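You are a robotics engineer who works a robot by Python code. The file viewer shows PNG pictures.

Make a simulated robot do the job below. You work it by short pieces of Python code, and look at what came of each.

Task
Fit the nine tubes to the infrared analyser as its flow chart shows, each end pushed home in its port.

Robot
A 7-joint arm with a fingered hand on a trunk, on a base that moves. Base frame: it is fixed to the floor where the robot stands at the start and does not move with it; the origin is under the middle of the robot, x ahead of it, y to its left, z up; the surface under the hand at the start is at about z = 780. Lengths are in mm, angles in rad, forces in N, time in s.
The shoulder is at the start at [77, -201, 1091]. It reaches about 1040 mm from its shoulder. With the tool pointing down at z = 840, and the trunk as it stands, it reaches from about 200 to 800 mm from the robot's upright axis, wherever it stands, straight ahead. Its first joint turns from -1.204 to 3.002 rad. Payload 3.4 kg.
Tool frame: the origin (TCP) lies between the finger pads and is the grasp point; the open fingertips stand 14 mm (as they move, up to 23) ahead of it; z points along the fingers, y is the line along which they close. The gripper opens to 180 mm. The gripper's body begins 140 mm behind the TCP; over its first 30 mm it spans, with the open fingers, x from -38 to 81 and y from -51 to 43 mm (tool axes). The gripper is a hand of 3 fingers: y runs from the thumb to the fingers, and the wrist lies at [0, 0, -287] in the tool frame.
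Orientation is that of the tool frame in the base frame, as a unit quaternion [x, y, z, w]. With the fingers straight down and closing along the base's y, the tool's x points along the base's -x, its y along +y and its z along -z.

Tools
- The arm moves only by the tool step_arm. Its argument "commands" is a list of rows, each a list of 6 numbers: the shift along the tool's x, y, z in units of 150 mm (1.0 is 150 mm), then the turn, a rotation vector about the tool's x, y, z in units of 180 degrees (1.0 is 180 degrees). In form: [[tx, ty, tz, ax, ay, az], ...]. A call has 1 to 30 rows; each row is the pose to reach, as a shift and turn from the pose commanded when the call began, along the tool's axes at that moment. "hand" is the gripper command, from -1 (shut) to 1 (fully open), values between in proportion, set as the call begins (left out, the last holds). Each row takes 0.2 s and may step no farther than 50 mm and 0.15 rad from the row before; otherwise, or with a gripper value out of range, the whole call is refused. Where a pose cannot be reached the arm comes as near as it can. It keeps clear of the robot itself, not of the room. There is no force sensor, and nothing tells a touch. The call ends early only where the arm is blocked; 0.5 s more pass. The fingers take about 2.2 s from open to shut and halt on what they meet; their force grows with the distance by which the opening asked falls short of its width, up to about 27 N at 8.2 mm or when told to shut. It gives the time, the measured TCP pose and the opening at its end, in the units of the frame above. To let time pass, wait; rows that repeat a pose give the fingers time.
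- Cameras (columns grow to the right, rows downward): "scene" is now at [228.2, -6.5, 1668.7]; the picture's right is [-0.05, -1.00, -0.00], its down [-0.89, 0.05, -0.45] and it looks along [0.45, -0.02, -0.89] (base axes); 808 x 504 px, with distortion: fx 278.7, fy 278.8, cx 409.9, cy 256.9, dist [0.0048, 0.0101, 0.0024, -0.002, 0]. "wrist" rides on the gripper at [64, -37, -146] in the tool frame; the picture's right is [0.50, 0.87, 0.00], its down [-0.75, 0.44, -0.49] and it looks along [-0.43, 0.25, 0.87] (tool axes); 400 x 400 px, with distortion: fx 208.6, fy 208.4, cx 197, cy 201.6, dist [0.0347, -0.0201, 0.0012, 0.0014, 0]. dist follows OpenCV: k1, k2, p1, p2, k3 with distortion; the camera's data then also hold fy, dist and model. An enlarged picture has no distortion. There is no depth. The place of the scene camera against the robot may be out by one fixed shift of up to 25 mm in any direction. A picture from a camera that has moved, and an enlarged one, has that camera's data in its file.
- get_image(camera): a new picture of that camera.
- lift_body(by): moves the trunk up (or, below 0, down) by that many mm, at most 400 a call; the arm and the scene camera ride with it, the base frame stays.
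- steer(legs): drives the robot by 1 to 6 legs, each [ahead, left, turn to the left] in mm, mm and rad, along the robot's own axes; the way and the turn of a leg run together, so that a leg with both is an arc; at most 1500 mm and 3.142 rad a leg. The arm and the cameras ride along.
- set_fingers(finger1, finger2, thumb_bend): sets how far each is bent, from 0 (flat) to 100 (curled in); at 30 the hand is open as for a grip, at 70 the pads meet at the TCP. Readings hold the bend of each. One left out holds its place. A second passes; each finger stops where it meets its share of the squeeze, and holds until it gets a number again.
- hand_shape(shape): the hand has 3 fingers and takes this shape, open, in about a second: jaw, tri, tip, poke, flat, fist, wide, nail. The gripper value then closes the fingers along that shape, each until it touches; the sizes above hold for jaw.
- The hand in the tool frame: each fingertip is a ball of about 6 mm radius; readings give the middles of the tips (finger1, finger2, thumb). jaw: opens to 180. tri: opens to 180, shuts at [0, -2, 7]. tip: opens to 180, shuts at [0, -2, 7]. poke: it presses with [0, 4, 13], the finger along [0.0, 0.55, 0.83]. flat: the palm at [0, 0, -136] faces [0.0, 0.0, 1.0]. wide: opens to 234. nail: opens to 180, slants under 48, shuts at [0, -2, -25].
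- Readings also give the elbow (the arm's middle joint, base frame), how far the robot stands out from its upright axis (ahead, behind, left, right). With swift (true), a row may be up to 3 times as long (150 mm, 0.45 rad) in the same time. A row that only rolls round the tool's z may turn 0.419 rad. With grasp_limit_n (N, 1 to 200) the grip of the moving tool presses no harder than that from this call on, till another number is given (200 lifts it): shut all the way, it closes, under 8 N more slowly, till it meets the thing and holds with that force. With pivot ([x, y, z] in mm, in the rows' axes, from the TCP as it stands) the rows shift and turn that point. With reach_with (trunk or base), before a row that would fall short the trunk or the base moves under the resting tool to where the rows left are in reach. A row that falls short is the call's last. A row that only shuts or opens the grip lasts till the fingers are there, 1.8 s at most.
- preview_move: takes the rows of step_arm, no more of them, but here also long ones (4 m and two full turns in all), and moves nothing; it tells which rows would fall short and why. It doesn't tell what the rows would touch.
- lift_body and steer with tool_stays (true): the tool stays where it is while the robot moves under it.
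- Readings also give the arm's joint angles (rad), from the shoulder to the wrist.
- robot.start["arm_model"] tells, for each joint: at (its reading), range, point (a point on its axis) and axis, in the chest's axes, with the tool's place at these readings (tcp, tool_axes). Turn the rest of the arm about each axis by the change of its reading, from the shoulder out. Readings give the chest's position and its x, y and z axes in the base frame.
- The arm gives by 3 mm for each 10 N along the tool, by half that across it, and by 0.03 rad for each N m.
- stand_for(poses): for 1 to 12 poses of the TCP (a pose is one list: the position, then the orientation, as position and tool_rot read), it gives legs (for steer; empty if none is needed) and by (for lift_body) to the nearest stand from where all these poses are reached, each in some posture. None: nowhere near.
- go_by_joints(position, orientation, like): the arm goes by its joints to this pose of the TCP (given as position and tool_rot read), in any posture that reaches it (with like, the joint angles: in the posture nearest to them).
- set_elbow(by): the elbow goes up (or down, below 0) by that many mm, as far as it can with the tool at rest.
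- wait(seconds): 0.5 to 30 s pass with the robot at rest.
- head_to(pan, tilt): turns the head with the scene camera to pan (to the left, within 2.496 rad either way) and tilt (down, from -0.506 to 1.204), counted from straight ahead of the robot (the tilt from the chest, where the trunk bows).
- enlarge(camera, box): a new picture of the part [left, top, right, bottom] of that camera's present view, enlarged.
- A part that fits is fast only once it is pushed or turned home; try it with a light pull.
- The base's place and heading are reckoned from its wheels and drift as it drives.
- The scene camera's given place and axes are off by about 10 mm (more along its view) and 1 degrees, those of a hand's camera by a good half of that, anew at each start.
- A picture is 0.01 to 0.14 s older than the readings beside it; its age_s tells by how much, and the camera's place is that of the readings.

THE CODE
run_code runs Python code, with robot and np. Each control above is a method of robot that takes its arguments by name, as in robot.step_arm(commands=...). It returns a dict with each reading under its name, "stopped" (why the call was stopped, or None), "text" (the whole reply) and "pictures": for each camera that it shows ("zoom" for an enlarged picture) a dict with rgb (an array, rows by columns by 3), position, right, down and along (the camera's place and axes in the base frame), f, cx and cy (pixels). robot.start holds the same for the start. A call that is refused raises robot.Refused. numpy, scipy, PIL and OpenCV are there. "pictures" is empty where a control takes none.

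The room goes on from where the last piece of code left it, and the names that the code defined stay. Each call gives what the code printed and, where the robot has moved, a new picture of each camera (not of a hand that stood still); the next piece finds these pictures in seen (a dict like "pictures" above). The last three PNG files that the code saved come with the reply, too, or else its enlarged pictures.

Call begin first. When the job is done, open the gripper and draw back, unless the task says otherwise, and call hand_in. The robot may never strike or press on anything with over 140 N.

Request:
begin()

```text
The code runs in /workdir/runs/start0.
t: 0.0
position: [500.5, 154.5, 1128.4]
tool_rot: [0.0, 1.0, 0.0, -0.001]
grip_width: 180.0
shape: jaw
bend: [30.0, 30.0, 30.0]
fingertips: [[83.6, 48.2, 6.8], [-83.1, 47.6, 6.5], [0.3, -96.4, 7.4]]
joint angles: [2.175, -0.012, -1.138, 1.454, 1.967, -2.009, 0.075]
elbow: [422.0, -167.6, 1255.1]
trunk travel left (down, up): [-200.0, 342.0]
robot x, y, heading: [0.9, -0.1, -0.005]
stands out: [593.0, 256.0, 238.0, 270.0]
chest position: [62.4, -2.9, 1094.5]
chest axes: [[0.9808, 0.0003, -0.1951], [0.0, 1.0, 0.0013], [0.1951, -0.0013, 0.9808]]
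head pan, tilt: [-0.054, 1.096]
at 0 s; pictures: scene, wrist
```

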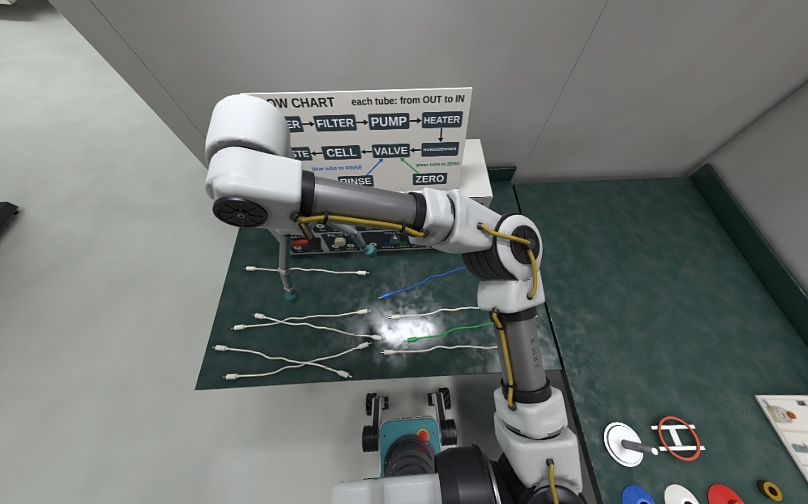

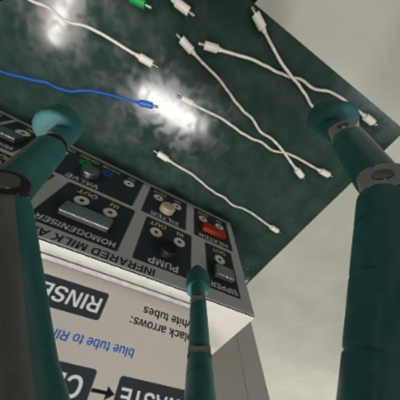

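```python
import pprint
s=robot.start
for k,v in s.items():
    if k not in('pictures','text'): print(k, v)
for c,p in s['pictures'].items():
    print(c,{k:v for k,v in p.items() if k!='rgb'})
r=robot.enlarge(camera='scene',box=[230,80,490,260])
print({k:v for k,v in r['pictures']['zoom'].items() if k!='rgb'}, r['pictures']['zoom']['rgb'].shape)
```

```text
stopped None
t 0.0
position [500.5, 154.5, 1128.4]
tool_rot [0.0, 1.0, 0.0, -0.001]
grip_width 180.0
shape jaw
bend [30.0, 30.0, 30.0]
fingertips [[83.6, 48.2, 6.8], [-83.1, 47.6, 6.5], [0.3, -96.4, 7.4]]
joint angles [2.175, -0.012, -1.138, 1.454, 1.967, -2.009, 0.075]
elbow [422.0, -167.6, 1255.1]
trunk travel left (down, up) [-200.0, 342.0]
robot x, y, heading [0.9, -0.1, -0.005]
stands out [593.0, 256.0, 238.0, 270.0]
chest position [62.4, -2.9, 1094.5]
chest axes [[0.9808, 0.0003, -0.1951], [0.0, 1.0, 0.0013], [0.1951, -0.0013, 0.9808]]
head pan, tilt [-0.054, 1.096]
arm_model {'at': [2.17503, -0.01204, -1.13778, 1.45351, 1.96786, -2.00975, 0.0754], 'range': [[-1.15192, 2.96706], [-0.40143, 2.56563], [-2.56563, 2.56563], [0.03491, 2.51327], [-2.86234, 2.86234], [-2.00713, 2.00713], [-3.00197, 3.00197]], 'point': [[15.3, -124.6, 0.1], [15.3, -199.5, 0.2], [110.0, -198.1, 66.2], [323.0, -165.6, 230.9], [333.0, -65.9, 293.5], [361.4, 157.3, 403.6], [372.3, 157.2, 349.7]], 'axis': [[-0.0003, -1.0, 0.0013], [0.5715, -0.0012, -0.8206], [0.8205, 0.0125, 0.5715], [-0.5148, -0.4185, 0.7482], [-0.1508, 0.9033, 0.4015], [0.9774, 0.0753, 0.1977], [0.1984, -0.0017, -0.9801]], 'slides': [False, False, False, False, False, False, False], 'tcp': [418.4, 156.8, 122.1], 'tool_axes': [[-0.9801, 0.0001, -0.1984], [0.0004, 1.0, -0.0016], [0.1984, -0.0017, -0.9801]]}
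scene {'position': array([ 228.2,   -6.5, 1668.7]), 'right': array([-0.0534, -0.9986, -0.0011]), 'down': array([-0.8903,  0.0481, -0.4527]), 'along': array([ 0.4521, -0.0232, -0.8916]), 'f': 278.7, 'cx': 409.9, 'cy': 256.9, 'fy': 278.8, 'dist': array([ 0.0048,  0.0101,  0.0024, -0.002 ,  0.    ]), 'model': 'radial', 'age_s': 0.025}
wrist {'position': array([ 437.5,  116.5, 1275. ]), 'right': array([-0.5007,  0.8656,  0.0011]), 'down': array([0.7543, 0.4358, 0.4911]), 'along': array([ 0.4246,  0.2467, -0.8711]), 'f': 208.6, 'cx': 197.0, 'cy': 201.6, 'fy': 208.4, 'dist': array([ 0.0347, -0.0201,  0.0012,  0.0014,  0.    ]), 'model': 'radial', 'age_s': 0.046}
{'position': array([ 228.2,   -6.5, 1668.7]), 'right': array([-0.0534, -0.9986, -0.0011]), 'down': array([-0.8903,  0.0481, -0.4527]), 'along': array([ 0.4521, -0.0232, -0.8916]), 'f': 783.6, 'cx': 541.9, 'cy': 497.8, 'age_s': 0.025} (507, 808, 3)
at 0 s; pictures: 002_zoom.png
```

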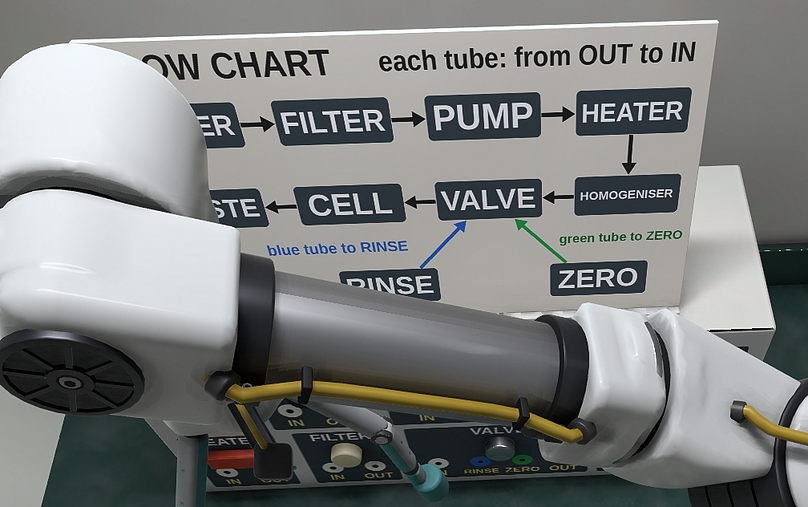

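```python
from scipy.spatial.transform import Rotation as Rot
import cv2, time
from PIL import Image
np.set_printoptions(precision=2,suppress=True,linewidth=160)
S={'r':robot.start}
def upd(r):
    if 'position' in r: S['r']=r
    if r.get('stopped'): print('STOPPED:',r['stopped'])
    return r
def pose():
    r=S['r']; return np.array(r['position'],float), Rot.from_quat(r['tool_rot']).as_matrix()
def rows_to(p,R,step=40,astep=0.12,p0=None,R0=None):
    if p0 is None: p0,R0=pose()
    d=R0.T@(np.array(p,float)-p0); rv=Rot.from_matrix(R0.T@R).as_rotvec()
    n=int(max(1,np.ceil(np.linalg.norm(d)/step),np.ceil(np.linalg.norm(rv)/astep)))
    return [list(d*k/n/150)+list(rv*k/n/np.pi) for k in range(1,n+1)]
def move(p,R=None,step=40,astep=0.12,**kw):
    if R is None: R=pose()[1]
    for it in range(10):
        rows=rows_to(p,R,step,astep)
        r=upd(robot.step_arm(commands=rows[:30],**kw))
        if len(rows)<=30 or r.get('stopped'): break
    return r
def show(r=None):
    r=r or S['r']
    for k in ['t','position','tool_rot','grip_width','bend','fingertips','joint angles','elbow','robot x, y, heading','trunk travel left (down, up)']: print(k,r.get(k))
p,R=pose()
print(robot.preview_move(commands=rows_to([380,-480,1130],R))['text'])
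```

```text
would fall short: row 14, 15, 16, 17 (row 14: joint 1, 6 at its end (1 is at the shoulder); short by 24.0 mm and 0.0 rad; another posture of the arm reaches the last pose; with reach_with the robot looks for a place from which the rows are in reach)
fingertips at the last pose, as now bent (base frame): [[296.0, -432.0, 1125.0], [462.0, -432.0, 1125.0], [379.0, -576.0, 1125.0]]
at 0 s; pictures: scene, wrist
```

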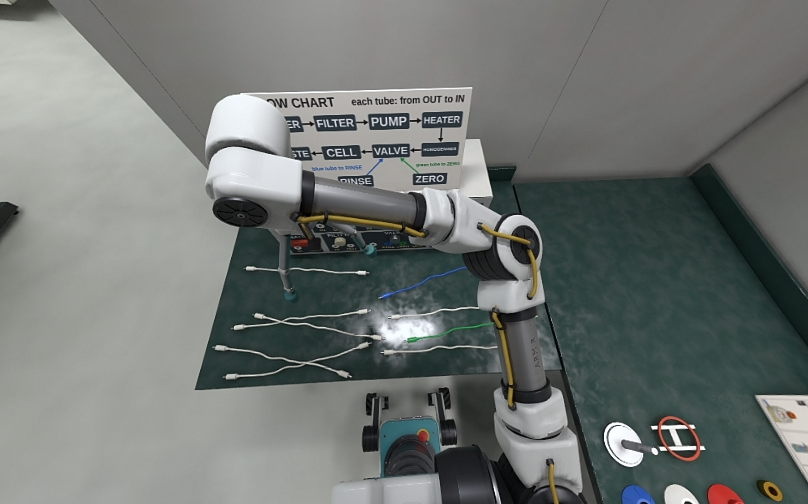

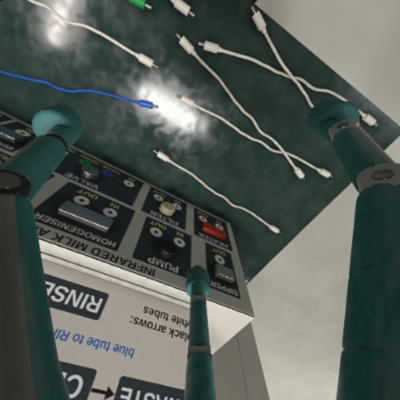

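```python
def ray(pic,u,v):
    if pic.get('dist') is not None and np.any(np.array(pic['dist'])!=0):
        K=np.array([[pic['f'],0,pic['cx']],[0,pic.get('fy',pic['f']),pic['cy']],[0,0,1.]])
        x,y=cv2.undistortPoints(np.array([[[u,v]]],float),K,np.array(pic['dist'],float))[0,0]
    else:
        x,y=(u-pic['cx'])/pic['f'],(v-pic['cy'])/pic.get('fy',pic['f'])
    d=np.array(pic['along'])+x*np.array(pic['right'])+y*np.array(pic['down'])
    return np.array(pic['position'],float),d/np.linalg.norm(d)
def onz(pic,u,v,z=780):
    o,d=ray(pic,u,v); return o+d*(z-o[2])/d[2]
def proj(pic,P):
    P=np.atleast_2d(np.array(P,float))-np.array(pic['position'])
    X=np.c_[P@np.array(pic['right']),P@np.array(pic['down']),P@np.array(pic['along'])]
    K=np.array([[pic['f'],0,pic['cx']],[0,pic.get('fy',pic['f']),pic['cy']],[0,0,1.]])
    dist=np.array(pic['dist'],float) if pic.get('dist') is not None else np.zeros(5)
    return cv2.projectPoints(X.reshape(-1,1,3),np.zeros(3),np.zeros(3),K,dist)[0].reshape(-1,2).squeeze()
sc=seen['scene']
for uv in [(196,389),(555,371),(400,252),(290,255),(250,269),(365,273),(515,185),(700,175)]: print(uv,onz(sc,*uv))
for tgt in [[450,-480,1050],[480,-520,1000],[450,-550,1100]]:
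    print(robot.preview_move(commands=rows_to(tgt,R))['text'])
```

```text
(196, 389) [291.58 600.8  780.  ]
(555, 371) [ 279.67 -437.87  780.  ]
(400, 252) [700.56   4.99 780.  ]
(290, 255) [710.09 398.34 780.  ]
(250, 269) [662.51 528.77 780.  ]
(365, 273) [624.74 129.32 780.  ]
(515, 185) [ 987.73 -480.32  780.  ]
(700, 175) [  996.96 -1251.9    780.  ]
every row is in reach
fingertips at the last pose, as now bent (base frame): [[366.0, -432.0, 1045.0], [532.0, -432.0, 1045.0], [449.0, -576.0, 1045.0]]
every row is in reach
fingertips at the last pose, as now bent (base frame): [[396.0, -472.0, 995.0], [562.0, -472.0, 995.0], [479.0, -616.0, 995.0]]
would fall short: row 16, 17, 18 (row 16: joint 1, 6 at its end (1 is at the shoulder); short by 31.0 mm and 0.0 rad; another posture of the arm reaches the last pose; with reach_with the robot looks for a place from which the rows are in reach)
fingertips at the last pose, as now bent (base frame): [[366.0, -502.0, 1095.0], [532.0, -502.0, 1095.0], [449.0, -646.0, 1095.0]]
at 0 s; pictures: scene, wrist
```

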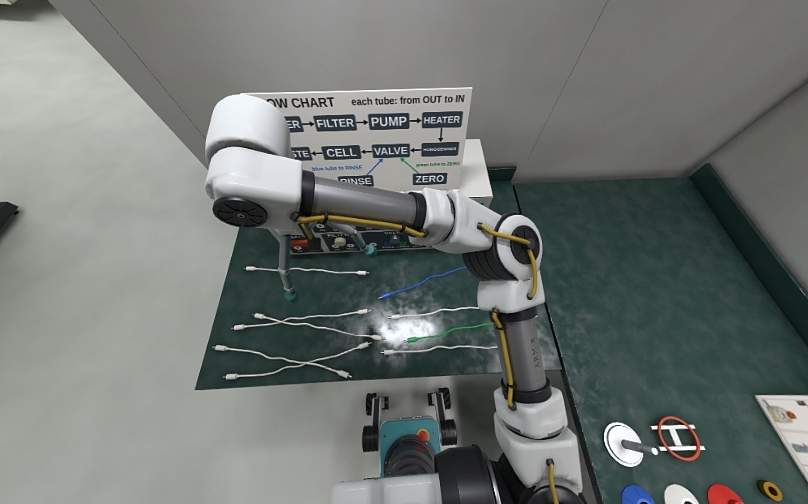

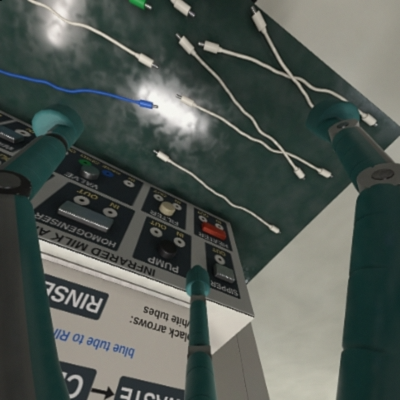

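```python
r=move([450,-480,1050]); show()
```

```text
t 4.9
position [451.2, -478.7, 1051.3]
tool_rot [0.0, 1.0, 0.0, -0.001]
grip_width 180.0
bend [30.0, 30.0, 30.0]
fingertips [[83.6, 48.2, 6.8], [-83.1, 47.6, 6.5], [0.3, -96.4, 7.4]]
joint angles [2.948, 1.365, -2.173, 1.944, 1.988, -2.014, -0.969]
elbow [133.1, -573.4, 1178.1]
robot x, y, heading [0.9, -0.1, -0.005]
trunk travel left (down, up) [-200.0, 342.0]
at 5 s; pictures: scene, wrist
```

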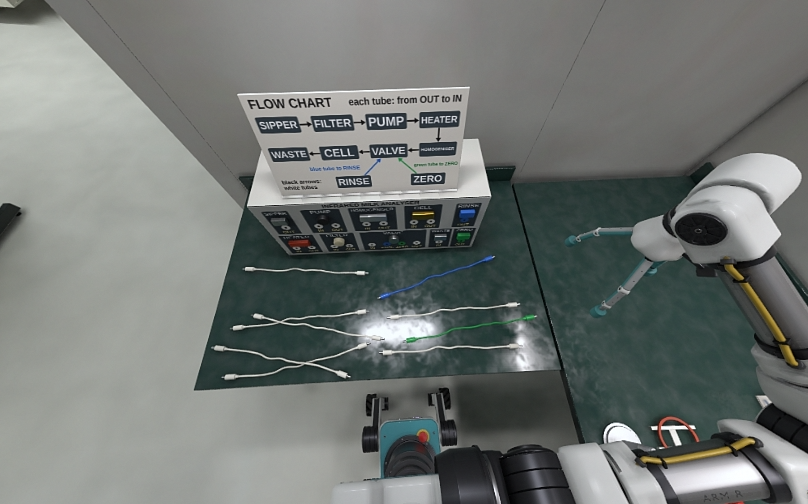

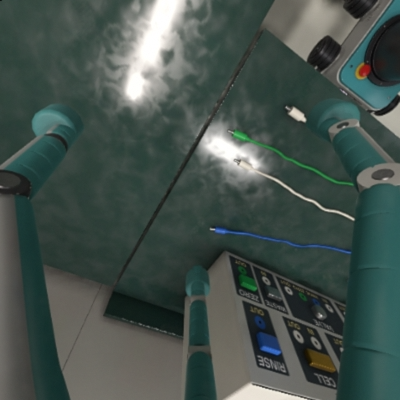

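```python
def zoom(box,cam='scene',name=None):
    r=robot.enlarge(camera=cam,box=[int(b) for b in box]); z=r['pictures']['zoom']
    if name: Image.fromarray(z['rgb']).save(name)
    return z
z1=zoom([255,185,385,266],name='a.png'); z2=zoom([370,185,500,266],name='b.png'); z3=zoom([230,80,480,205],name='c.png')
```

```text
at 5 s; pictures: a.png, b.png, c.png
```

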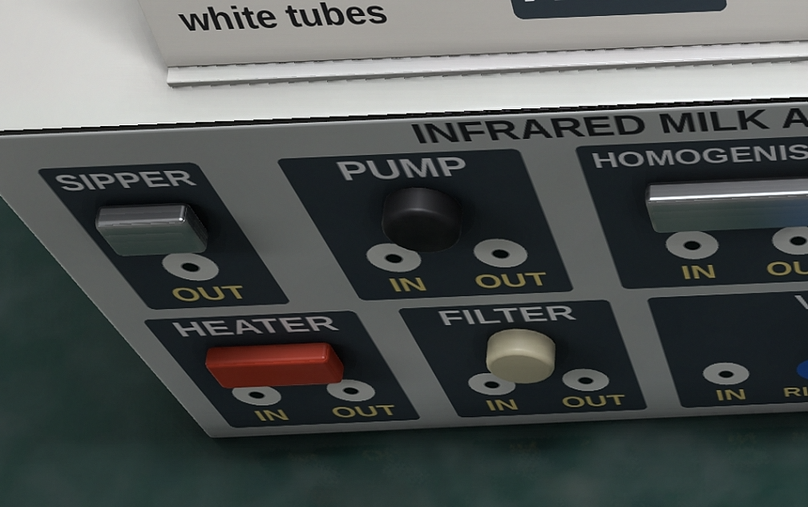

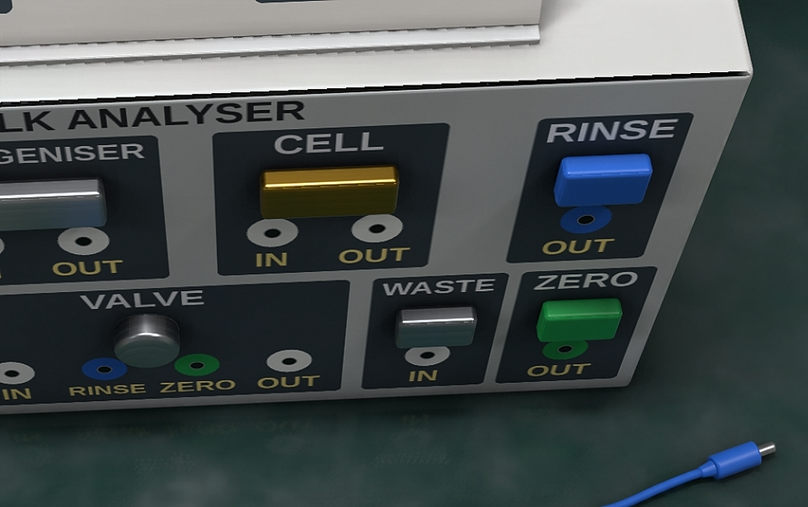

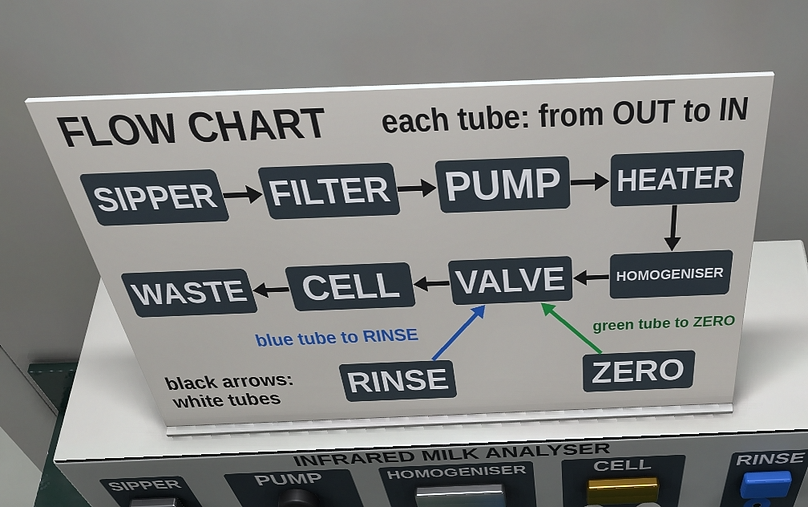

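```python
z4=zoom([200,255,400,390],name='a.png'); z5=zoom([365,245,555,370],name='b.png'); z6=zoom([335,295,415,360],name='c.png')
```

```text
at 5 s; pictures: a.png, b.png, c.png
```

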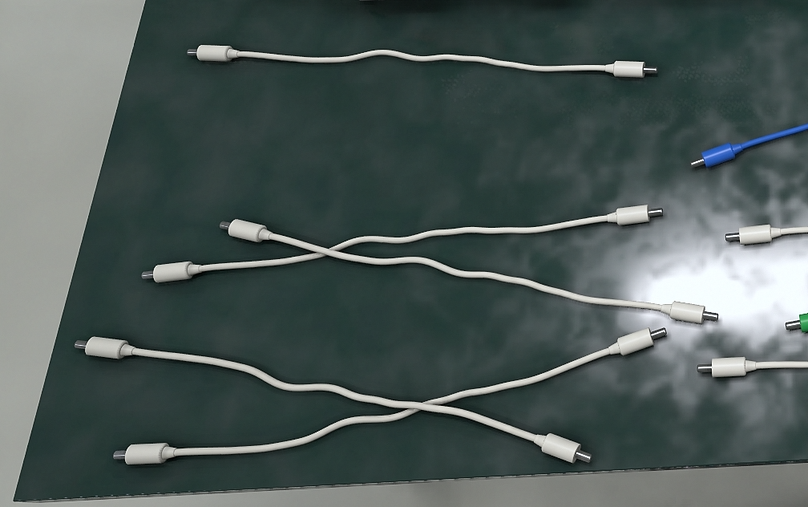

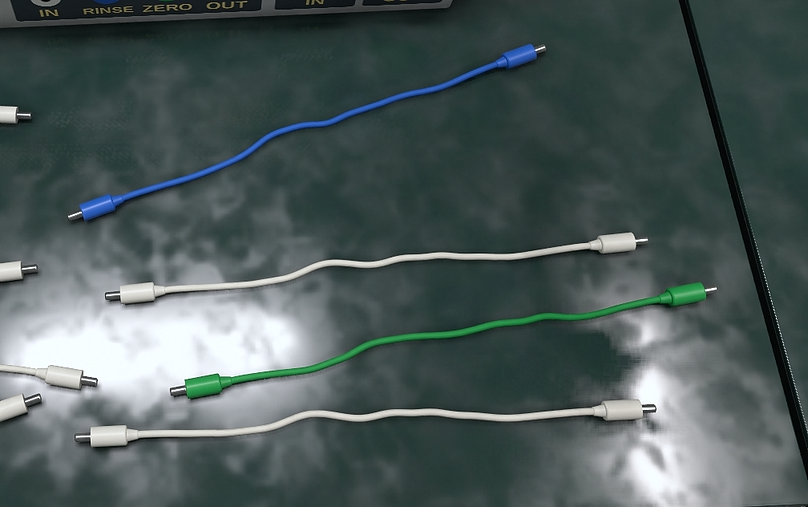

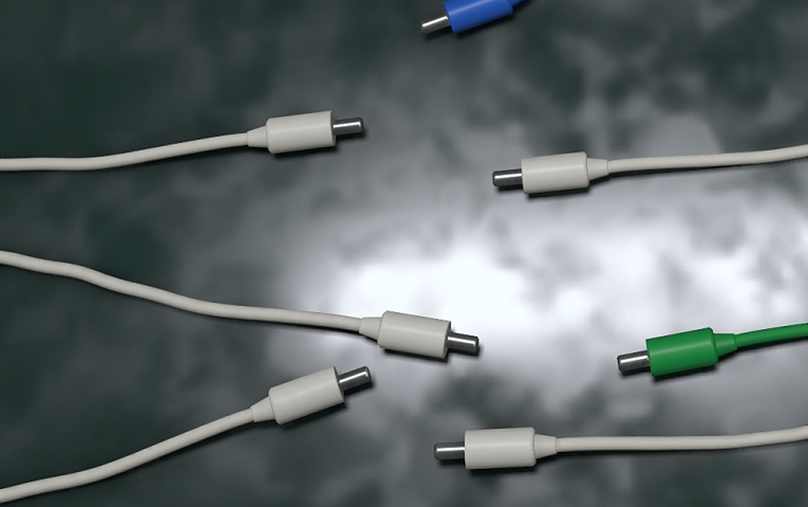

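```python
def hand(v,n=1,**kw):
    return upd(robot.step_arm(commands=[[0]*6]*n,hand=float(v),**kw))
ims=[]
for shp in ['jaw','tri','tip','nail']:
    r=upd(robot.hand_shape(shape=shp))
    for v in [-0.5,-0.7,-0.86,-1]:
        r=hand(v,3)
        print(shp,v,r['grip_width'],r['bend'],r['fingertips'])
        if v==-0.86:
            uv=proj(r['pictures']['scene'],np.array(r['position'])+[0,0,60])
            z=zoom([uv[0]-65,uv[1]-41,uv[0]+65,uv[1]+41])
            ims.append(np.hstack([z['rgb'][:500,:800],cv2.resize(r['pictures']['wrist']['rgb'],(500,500))]))
Image.fromarray(np.vstack(ims[:2])).save('a.png');Image.fromarray(np.vstack(ims[2:])).save('b.png')
```

```text
jaw -0.5 43.7 [60.0, 60.0, 60.0] [[25.2, 14.0, 6.8], [-24.9, 14.2, 7.1], [0.4, -27.8, 7.7]]
jaw -0.7 25.8 [64.0, 64.0, 64.0] [[17.4, 10.1, 7.9], [-16.9, 9.7, 8.4], [0.4, -19.4, 7.1]]
jaw -0.86 11.3 [67.0, 67.0, 67.0] [[10.6, 5.7, 7.1], [-10.4, 5.7, 6.6], [0.2, -12.3, 6.7]]
Traceback (most recent call last):
  File "code7", line 11, in <module>
    uv=proj(r['pictures']['scene'],np.array(r['position'])+[0,0,60])
            ~~~~~~~~~~~~~^^^^^^^^^
KeyError: 'scene'
at 11 s; pictures: scene, wrist
```

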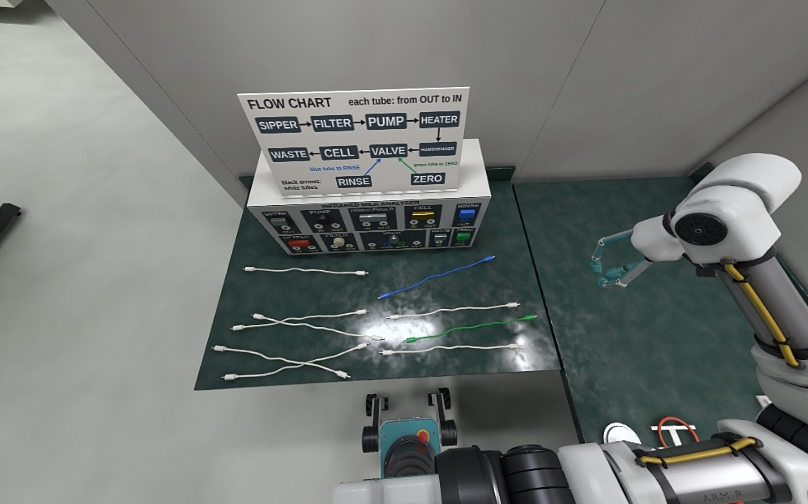

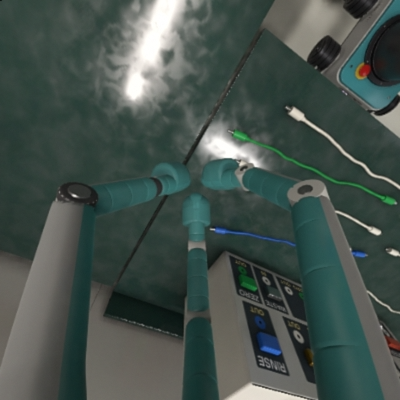

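```python
def img(cam):
    r=robot.get_image(camera=cam); return r['pictures'][cam]
print(S['r']['pictures'].keys())
ims=[]
for shp in ['jaw','tri','tip','nail']:
    r=upd(robot.hand_shape(shape=shp))
    for v in [-0.5,-0.7,-0.86,-1]:
        r=hand(v,3)
        print(shp,v,r['grip_width'],r['bend'],r['fingertips'])
        if v==-0.86:
            uv=proj(img('scene'),np.array(r['position'])+[0,0,60])
            z=zoom([uv[0]-65,uv[1]-41,uv[0]+65,uv[1]+41])
            zw=zoom([100,100,300,300],'wrist')
            ims.append(np.hstack([z['rgb'][:500,:800],cv2.resize(zw['rgb'],(500,500))]))
Image.fromarray(np.vstack(ims[:2])).save('a.png');Image.fromarray(np.vstack(ims[2:])).save('b.png')
```

```text
dict_keys([])
jaw -0.5 45.3 [60.0, 60.0, 60.0] [[24.9, 14.9, 7.3], [-24.6, 15.6, 6.4], [0.0, -28.6, 7.0]]
jaw -0.7 26.0 [64.0, 64.0, 64.0] [[17.7, 10.3, 7.3], [-16.9, 10.6, 6.2], [0.3, -19.7, 7.2]]
jaw -0.86 11.5 [67.0, 67.0, 68.0] [[11.3, 5.0, 6.6], [-10.6, 6.2, 7.0], [-0.3, -12.2, 6.2]]
jaw -1 0.0 [70.0, 70.0, 71.0] [[3.9, 3.9, 6.6], [-3.3, 4.9, 6.9], [0.2, -1.4, 6.2]]
tri -0.5 43.8 [60.0, 60.0, 60.0] [[25.7, 13.9, 6.7], [-25.3, 13.3, 6.9], [-0.2, -28.9, 7.0]]
tri -0.7 27.0 [64.0, 64.0, 64.0] [[16.7, 10.3, 6.9], [-16.8, 10.4, 8.0], [0.1, -19.6, 7.5]]
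tri -0.86 13.0 [68.0, 68.0, 67.0] [[11.1, 6.3, 7.0], [-9.9, 6.4, 6.7], [0.0, -12.4, 7.2]]
tri -1 0.1 [71.0, 71.0, 71.0] [[3.9, 3.5, 6.7], [-3.9, 3.3, 6.6], [0.7, -3.2, 6.1]]
tip -0.5 45.2 [60.0, 60.0, 60.0] [[25.5, 14.8, 7.1], [-25.4, 13.5, 7.1], [0.8, -29.2, 6.5]]
tip -0.7 26.3 [64.0, 64.0, 64.0] [[16.8, 9.6, 8.3], [-16.6, 10.7, 7.2], [0.4, -18.7, 7.4]]
tip -0.86 10.7 [67.0, 67.0, 68.0] [[9.6, 5.9, 7.6], [-10.7, 5.4, 7.8], [0.1, -13.0, 8.2]]
tip -1 0.1 [70.0, 70.0, 72.0] [[3.2, 3.7, 6.8], [-4.1, 2.8, 7.4], [0.4, -1.9, 5.5]]
nail -0.5 44.7 [64.0, 65.0, 48.0] [[25.0, 14.1, -25.3], [-25.0, 14.4, -24.8], [-0.3, -29.5, -25.6]]
nail -0.7 26.9 [70.0, 70.0, 48.0] [[16.2, 9.9, -24.9], [-16.6, 9.7, -25.1], [0.8, -19.8, -24.9]]
nail -0.86 12.1 [72.0, 72.0, 48.0] [[11.1, 7.1, -23.5], [-10.6, 6.4, -24.8], [-0.2, -12.8, -25.0]]
nail -1 0.3 [75.0, 75.0, 50.0] [[4.5, 1.6, -25.6], [-3.8, 2.1, -25.9], [-0.5, -3.9, -26.1]]
at 42 s; pictures: scene, wrist, a.png, b.png
```

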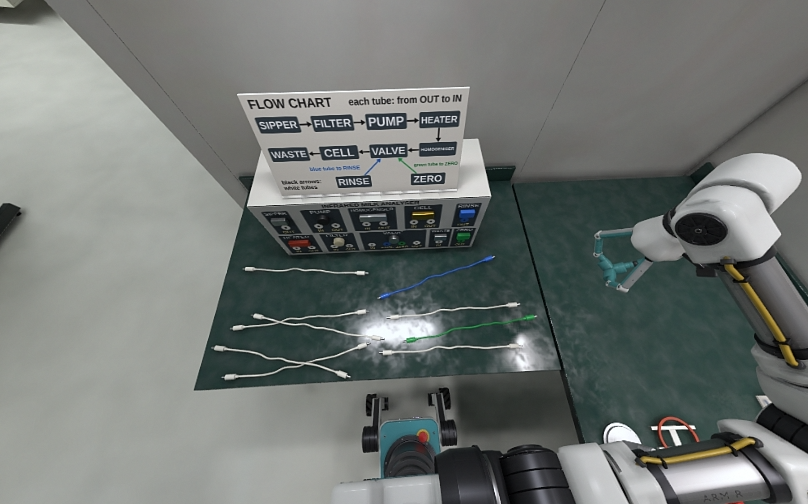

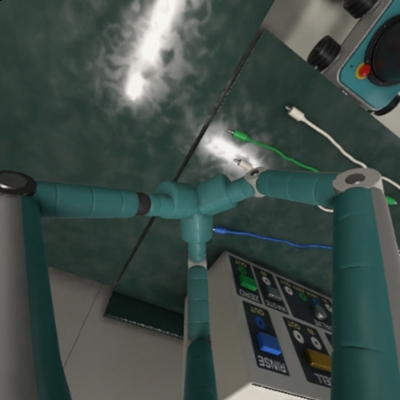

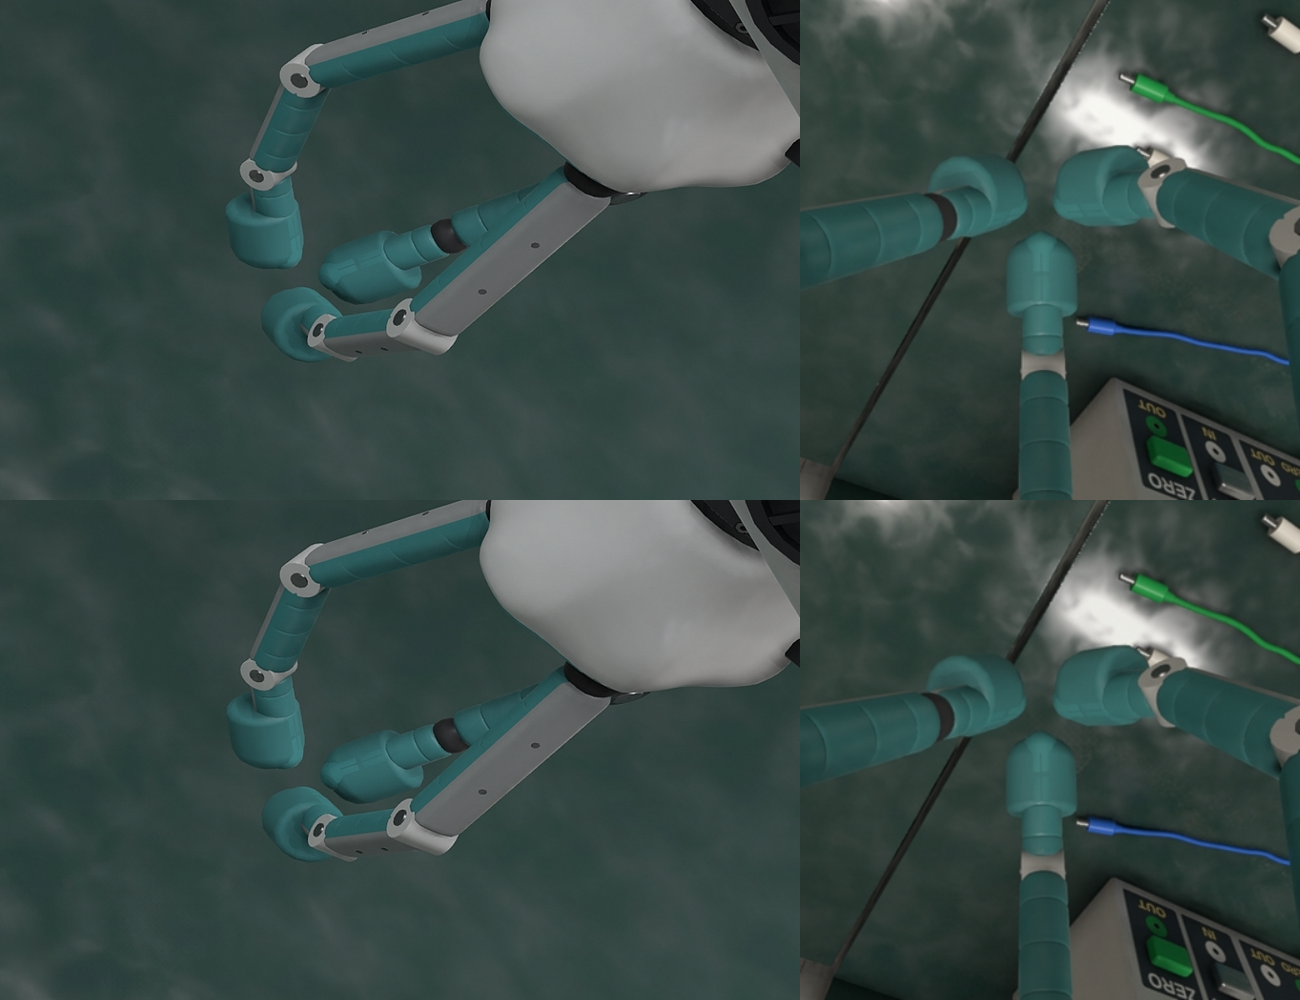

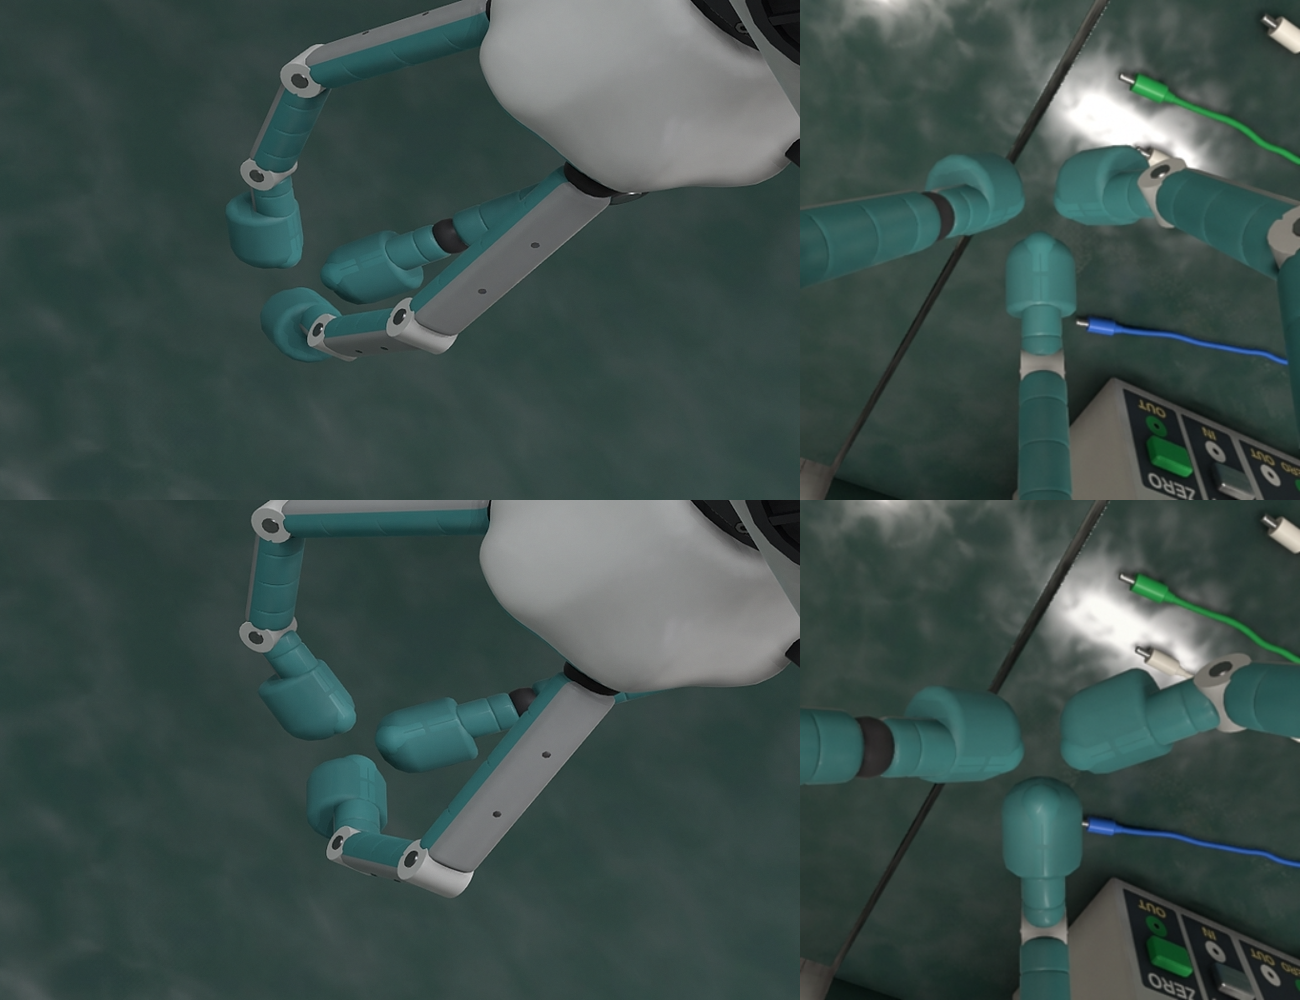

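```python
def tri(rays):
    A=np.zeros((3,3));b=np.zeros(3)
    for o,d in rays:
        M=np.eye(3)-np.outer(d,d);A+=M;b+=M@o
    X=np.linalg.solve(A,b)
    return X,[np.linalg.norm(np.cross(X-o,d)) for o,d in rays]
w1=seen['wrist']; w0=robot.start['pictures']['wrist']
print('rinse',tri([ray(z2,585,219),ray(w1,261,323)]))
print('zero',tri([ray(z2,565,349),ray(w1,243,270)]))
print('sipper',tri([ray(z1,190,267),ray(w0,220,256)]))
print('pump in',tri([ray(z1,394,258),ray(w0,180,243)]))
print('homog out',tri([ray(z2,83,241),ray(w0,81,200)]))
print('corners',onz(z1,212,437),onz(z2,628,387))
upd(robot.hand_shape(shape='jaw'))
for b in [0,15,30,45,55,65,70,75,80,90,100]:
    r=upd(robot.set_fingers(finger1=30,finger2=30,thumb_bend=b)); r=upd(robot.wait(seconds=0.5)); print(b,r['bend'],r['fingertips'],r['grip_width'])
```

```text
rinse (array([ 695.15, -198.62,  954.58]), [np.float64(11.396486992346299), np.float64(11.396486992346402)])
zero (array([ 695.8 , -210.61,  824.71]), [np.float64(11.776202243965061), np.float64(11.77620224396504)])
sipper (array([893.63, 478.99, 680.39]), [np.float64(3.6304681661883), np.float64(3.6304681661882365)])
pump in (array([766.14, 264.23, 866.92]), [np.float64(8.910845009856539), np.float64(8.910845009856613)])
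homog out (array([677.97,  39.93, 985.99]), [np.float64(8.939203487966845), np.float64(8.939203487966928)])
corners [711.71 397.91 780.  ] [ 707.04 -257.98  780.  ]
0 [30.0, 30.0, 0.0] [[84.1, 47.5, 7.0], [-82.9, 47.9, 7.8], [0.5, -137.9, -14.6]] 190.2
15 [30.0, 30.0, 13.0] [[84.1, 47.5, 7.0], [-82.9, 47.9, 7.8], [-0.9, -117.9, -2.3]] 171.7
30 [30.0, 30.0, 29.0] [[84.1, 47.5, 7.0], [-82.9, 47.9, 7.8], [0.2, -96.8, 7.1]] 152.8
45 [30.0, 30.0, 44.0] [[84.1, 47.5, 7.0], [-82.9, 47.9, 7.8], [-0.4, -63.3, 7.9]] 124.0
55 [30.0, 30.0, 55.0] [[84.1, 47.5, 7.0], [-82.9, 47.9, 7.8], [-0.3, -40.1, 7.7]] 106.7
65 [30.0, 30.0, 66.0] [[84.1, 47.5, 7.0], [-82.9, 47.9, 7.8], [0.3, -18.1, 8.5]] 91.6
70 [30.0, 30.0, 70.0] [[84.1, 47.5, 7.0], [-82.9, 47.9, 7.8], [0.3, -6.6, 8.0]] 85.0
75 [30.0, 30.0, 75.0] [[84.1, 47.5, 7.0], [-82.9, 47.9, 7.8], [0.0, 5.9, 2.0]] 78.6
80 [30.0, 30.0, 80.0] [[84.1, 47.5, 7.0], [-82.9, 47.9, 7.8], [0.6, 16.9, -3.7]] 75.0
90 [30.0, 30.0, 90.0] [[84.1, 47.5, 7.0], [-82.9, 47.9, 7.8], [0.3, 38.1, -18.5]] 73.4
100 [30.0, 30.0, 100.0] [[84.1, 47.5, 7.0], [-82.9, 47.9, 7.8], [0.4, 53.1, -38.0]] 80.2
at 59 s; pictures: scene, wrist
```

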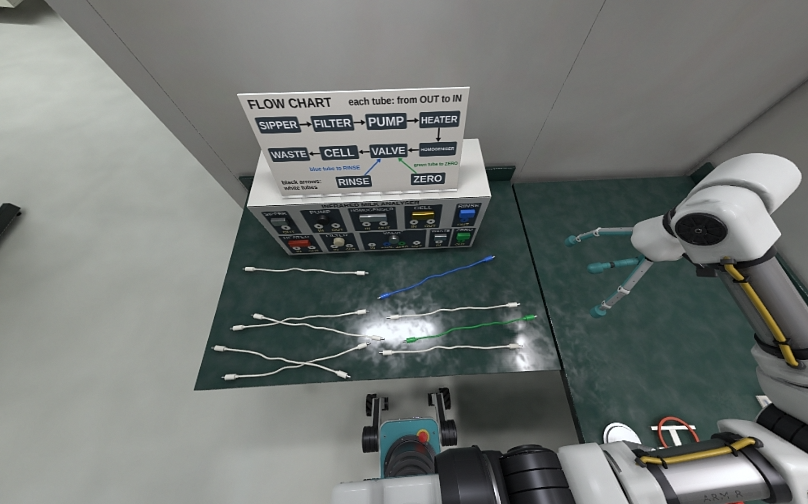

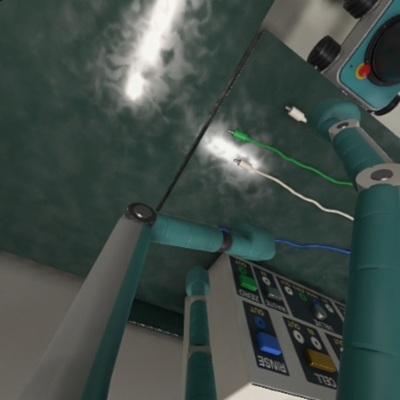

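```python
upd(robot.hand_shape(shape='jaw'))
def Rh(tilt,yaw=0,roll=0):
    # tilt from straight down (deg) toward heading yaw; roll 0 = thumb on top/front
    t=np.radians(tilt)
    z=np.array([np.sin(t),0,-np.cos(t)]);y=np.array([-np.cos(t),0,-np.sin(t)]);x=np.cross(y,z)
    return Rot.from_euler('z',yaw,degrees=True).as_matrix()@np.c_[x,y,z]@Rot.from_euler('z',roll,degrees=True).as_matrix()
def prev(p,R):
    rows=rows_to(p,R,step=60,astep=0.15)
    if len(rows)>30: rows=rows_to(p,R,step=100,astep=0.3)
    return robot.preview_move(commands=rows)['text']
print(prev([560,-150,960],Rh(55)))
print(prev([560,50,960],Rh(55)))
print(prev([560,300,960],Rh(55)))
print(Rot.from_matrix(pose()[1].T@Rh(55)).as_rotvec())
```

```text
would fall short: row 6, 7, 8, 9, 10, 11, 12 (row 6: joint 4 at its end (1 is at the shoulder); short by 10.0 mm and 0.052 rad; another posture of the arm reaches the last pose; with reach_with the robot looks for a place from which the rows are in reach)
fingertips at the last pose, as now bent (base frame): [[538.0, -228.0, 920.0], [538.0, -74.0, 920.0], [615.0, -151.0, 1028.0]]
would fall short: row 6, 7, 8, 9, 10, 11, 12 (row 6: joint 1, 4 at its end (1 is at the shoulder); short by 31.0 mm and 0.105 rad; another posture of the arm reaches the last pose; with reach_with the robot looks for a place from which the rows are in reach)
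fingertips at the last pose, as now bent (base frame): [[537.0, -32.0, 919.0], [537.0, 130.0, 918.0], [617.0, 49.0, 1032.0]]
every row is in reach
fingertips at the last pose, as now bent (base frame): [[537.0, 216.0, 918.0], [537.0, 382.0, 918.0], [618.0, 299.0, 1034.0]]
[ 0.75 -0.75 -1.44]
at 60 s; pictures: scene, wrist
```

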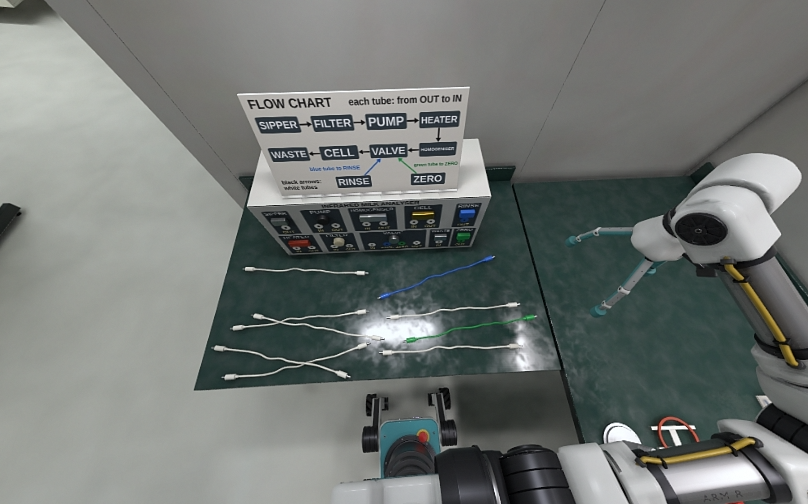

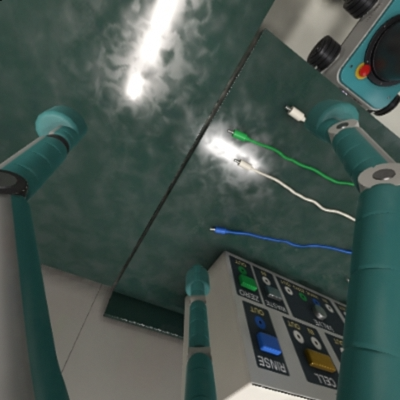

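```python
AM=robot.start['arm_model']
Q0=np.array(AM['at']);RNG=np.array(AM['range']);PT=np.array(AM['point']);AX=np.array(AM['axis']);AX/=np.linalg.norm(AX,axis=1)[:,None]
TCP0=np.array(AM['tcp']);TA0=np.array(AM['tool_axes']).T
def chest(r=None):
    r=r or S['r']; return np.array(r['chest position']),np.array(r['chest axes']).T
def rod(a,t):
    K=np.array([[0,-a[2],a[1]],[a[2],0,-a[0]],[-a[1],a[0],0]]);return np.eye(3)+np.sin(t)*K+(1-np.cos(t))*K@K
def fk(q,ch=None,full=False):
    cp,cR=ch or chest()
    R=cR.copy();t=cp.copy();pts=[];axs=[]
    for i in range(7):
        pts.append(R@PT[i]+t);axs.append(R@AX[i])
        Ri=rod(AX[i],q[i]-Q0[i]); t=t+R@(PT[i]-Ri@PT[i]);R=R@Ri
    p=R@TCP0+t;Rt=R@TA0
    return (p,Rt,np.array(pts),np.array(axs)) if full else (p,Rt)
def ik(p,R,q,ch=None,iters=60,margin=0.05):
    q=np.array(q,float)
    for it in range(iters):
        pp,RR,pts,axs=fk(q,ch,True)
        e=np.r_[(np.array(p)-pp)/300,Rot.from_matrix(R@RR.T).as_rotvec()]
        if np.linalg.norm(e)<1e-3: return q,True
        J=np.vstack([np.cross(axs,pp-pts).T/300,axs.T])
        free=np.ones(7,bool)
        for k in range(3):
            Jf=J*free
            dq=Jf.T@np.linalg.solve(Jf@Jf.T+1e-3*np.eye(6),e)
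            bad=((q<=RNG[:,0]+margin+1e-6)&(dq<0))|((q>=RNG[:,1]-margin-1e-6)&(dq>0))
            if not bad.any(): break
            free&=~bad
        dq*=min(1,0.4/np.abs(dq).max())
        q=np.clip(q+dq,RNG[:,0]+margin,RNG[:,1]-margin)
    return q,False
print(fk(np.array(S['r']['joint angles']),full=True),pose(),S['r']['elbow'])
rng=np.random.default_rng(0)
def iks(p,R,ch=None,n=20,margin=0.08):
    out=[]
    for k in range(n):
        q,ok=ik(p,R,rng.uniform(RNG[:,0],RNG[:,1])*0.7+0.3*Q0,ch,margin=margin)
        if ok: out.append(q)
    return out
for P in [[680,-200,830],[680,-200,950],[680,50,830],[680,50,950],[680,350,950]]:
    for q in iks(P,Rh(50),n=8)[:4]: print(P,q,fk(q,full=True)[2][3])
```

```text
(array([ 446.42, -477.64, 1053.69]), array([[-1., -0.,  0.],
       [-0.,  1., -0.],
       [-0.,  0., -1.]]), array([[  75.82, -130.78, 1087.65],
       [  75.84, -205.68, 1087.32],
       [  84.63, -318.8 , 1108.63],
       [ 131.81, -577.34, 1175.58],
       [ 228.27, -546.56, 1236.45],
       [ 445.26, -477.64, 1340.9 ],
       [ 445.47, -477.63, 1285.91]]), array([[-0.  , -1.  , -0.  ],
       [ 0.93,  0.  , -0.38],
       [ 0.08, -0.98,  0.18],
       [-0.56,  0.11,  0.82],
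       [ 0.74,  0.51,  0.43],
       [ 0.57, -0.82,  0.  ],
       [ 0.  , -0.  , -1.  ]])) (array([ 451.3, -478.9, 1051.1]), array([[-1.,  0., -0.],
       [ 0.,  1.,  0.],
       [ 0.,  0., -1.]])) [133.1, -573.4, 1178.1]
[680, -200, 830] [ 0.53  0.05 -0.24  2.21 -0.08 -1.68 -2.92] [ 231.26 -215.64  734.04]
[680, -200, 830] [ 0.67  0.59 -0.24  2.15 -2.72  1.57  0.49] [ 250.91 -413.52  813.07]
[680, -200, 830] [-1.02  2.2   0.75  2.29  0.35 -1.06 -1.29] [ 311.6  -505.05 1149.18]
[680, -200, 830] [ 1.77  1.04 -1.97  2.3   0.37 -1.18 -1.51] [ 297.57 -521.43 1073.85]
[680, -200, 950] [ 1.32  0.95 -1.07  2.35  0.64 -1.57 -1.94] [ 306.11 -501.07  993.65]
[680, -200, 950] [-0.35  2.49  0.3   2.34  0.6  -0.74 -1.09] [ 263.11 -434.   1335.96]
[680, -200, 950] [ 1.12  0.78 -0.49  2.11 -2.44  1.69  0.7 ] [ 319.38 -465.11  937.53]
[680, -200, 950] [ 1.4   0.98 -1.16  2.35  0.66 -1.53 -1.9 ] [ 303.88 -507.88 1011.66]
[680, 50, 830] [ 1.83  0.34 -1.98  2.08  0.57 -1.47 -1.18] [ 448.42 -306.23 1097.88]
[680, 50, 830] [ 1.3   0.33 -1.46  2.03  0.27 -1.72 -1.64] [ 412.48 -299.57  923.3 ]
[680, 50, 830] [ 0.57 -0.29 -0.35  2.05  2.73  1.64  0.16] [237.23 -84.28 758.26]
[680, 50, 950] [ 1.73  0.34 -1.28  1.85 -2.4   1.71  1.32] [ 448.85 -305.13 1084.02]
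[680, 50, 950] [ 1.75  0.36 -1.57  2.11  0.69 -1.71 -1.46] [ 446.78 -312.5  1082.05]
at 60 s; pictures: none, as the robot has not moved
```

```python
SCV=[dict(z=z1,r=None),dict(z=z2,r=None)]
r=upd(robot.lift_body(by=150)); show(); print(r['chest position'],r['chest axes'])
print(prev([560,-150,960],Rh(55)))
print(prev([560,50,960],Rh(55)))
```

```text
t 62.7
position [448.4, -480.0, 1201.3]
tool_rot [-0.001, 1.0, 0.001, 0.001]
grip_width 179.8
bend [30.0, 30.0, 28.0]
fingertips [[82.8, 47.7, 6.6], [-83.7, 48.5, 7.9], [0.6, -96.8, 7.8]]
joint angles [2.396, 1.306, -1.819, 1.833, 1.911, -2.011, -0.993]
elbow [130.6, -560.6, 1331.7]
robot x, y, heading [0.8, -0.1, -0.005]
trunk travel left (down, up) [-350.0, 192.0]
[13.5, -7.5, 1242.9] [[0.9993, 0.0003, -0.0387], [-0.0001, 1.0, 0.006], [0.0387, -0.006, 0.9992]]
would fall short: row 7, 8, 9, 10, 11, 12 (row 7: joint 4 at its end (1 is at the shoulder); short by 25.0 mm and 0.105 rad; another posture of the arm reaches the last pose; with reach_with the robot looks for a place from which the rows are in reach)
fingertips at the last pose, as now bent (base frame): [[539.0, -233.0, 917.0], [539.0, -66.0, 916.0], [623.0, -150.0, 1035.0]]
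would fall short: row 7 (row 7: joint 4 at its end (1 is at the shoulder); short by 35.0 mm and 0.105 rad; another posture of the arm reaches the last pose; with reach_with the robot looks for a place from which the rows are in reach)
fingertips at the last pose, as now bent (base frame): [[539.0, -33.0, 916.0], [540.0, 134.0, 916.0], [624.0, 50.0, 1034.0]]
at 63 s; pictures: scene, wrist
```

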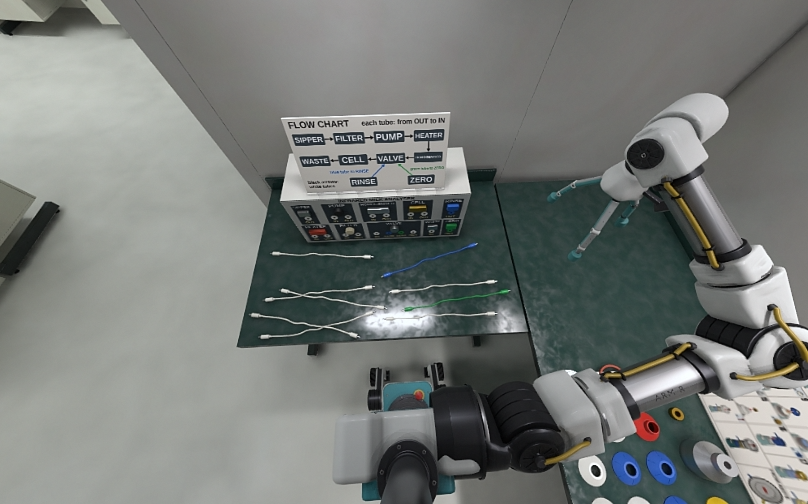

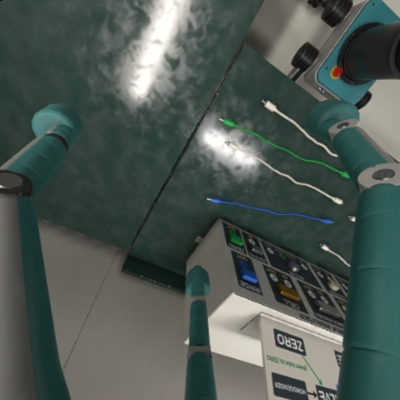

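```python
r=upd(robot.steer(legs=[[-50,260,0]])); show(); print(r['chest position'],r['chest axes'],r['stands out'])
print(prev([560,-150,960],Rh(55)))
print(prev([560,50,960],Rh(55)))
```

```text
t 65.5
position [397.8, -220.5, 1200.0]
tool_rot [0.002, 1.0, 0.002, 0.0]
grip_width 179.8
bend [30.0, 30.0, 28.0]
fingertips [[82.8, 47.7, 6.6], [-83.7, 48.5, 7.9], [0.6, -96.8, 7.8]]
joint angles [2.395, 1.312, -1.82, 1.82, 1.906, -2.012, -1.011]
elbow [74.5, -299.9, 1330.6]
robot x, y, heading [-52.3, 262.0, -0.001]
trunk travel left (down, up) [-350.0, 192.0]
[-35.7, 260.6, 1243.1] [[0.9993, -0.0034, -0.0382], [0.0035, 1.0, 0.003], [0.0382, -0.0032, 0.9993]] [542.0, 275.0, 262.0, 642.0]
every row is in reach
fingertips at the last pose, as now bent (base frame): [[538.0, -231.0, 918.0], [538.0, -64.0, 918.0], [622.0, -148.0, 1036.0]]
every row is in reach
fingertips at the last pose, as now bent (base frame): [[538.0, -31.0, 918.0], [538.0, 136.0, 917.0], [622.0, 52.0, 1036.0]]
at 66 s; pictures: scene, wrist
```

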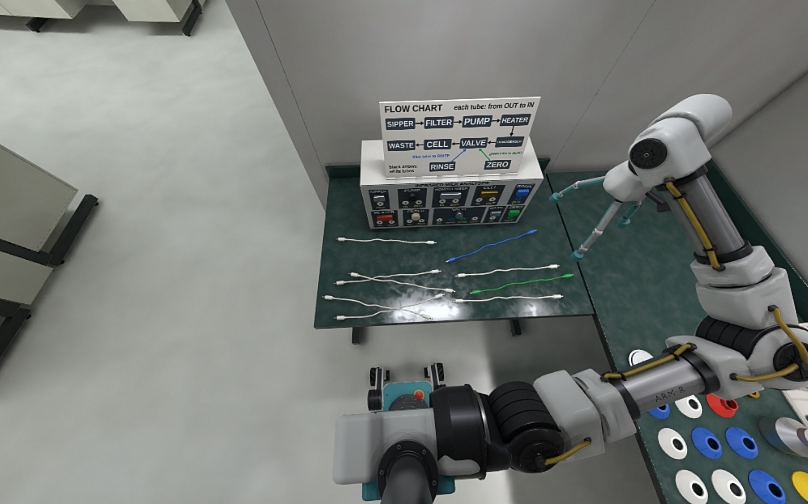

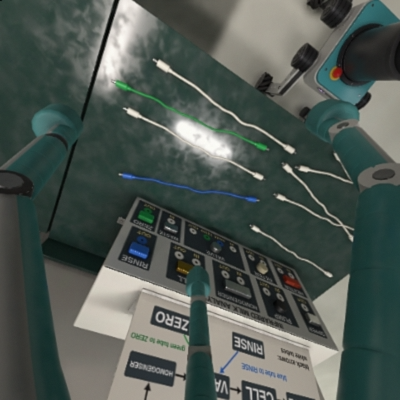

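```python
zs1=zoom([355,165,460,235]); zs2=zoom([445,165,550,235])
Image.fromarray(np.vstack([zs1['rgb'],zs2['rgb']])).save('a.png')
r=move([540,-120,950],Rh(55)); show()
zw=zoom([0,0,400,400],'wrist','b.png'); print(zw['rgb'].shape,{k:v for k,v in zw.items() if k!='rgb'})
```

```text
t 69.1
position [539.5, -119.7, 952.0]
tool_rot [0.628, -0.627, 0.327, -0.325]
grip_width 179.8
bend [30.0, 30.0, 28.0]
fingertips [[82.8, 47.7, 6.6], [-83.7, 47.9, 7.0], [0.6, -96.8, 7.8]]
joint angles [1.672, 1.518, -2.208, 2.253, 0.061, -0.728, -1.593]
elbow [29.4, -324.0, 1226.8]
robot x, y, heading [-52.3, 261.5, -0.001]
trunk travel left (down, up) [-350.0, 192.0]
(400, 400, 3) {'position': array([ 442.5, -183. , 1066. ]), 'right': array([-0.5 , -0.5 , -0.71]), 'down': array([-0.65,  0.75, -0.07]), 'along': array([ 0.57,  0.42, -0.7 ]), 'f': 206.8, 'cx': 197.9, 'cy': 202.5, 'age_s': 0.034}
at 69 s; pictures: scene, wrist, a.png, b.png
```

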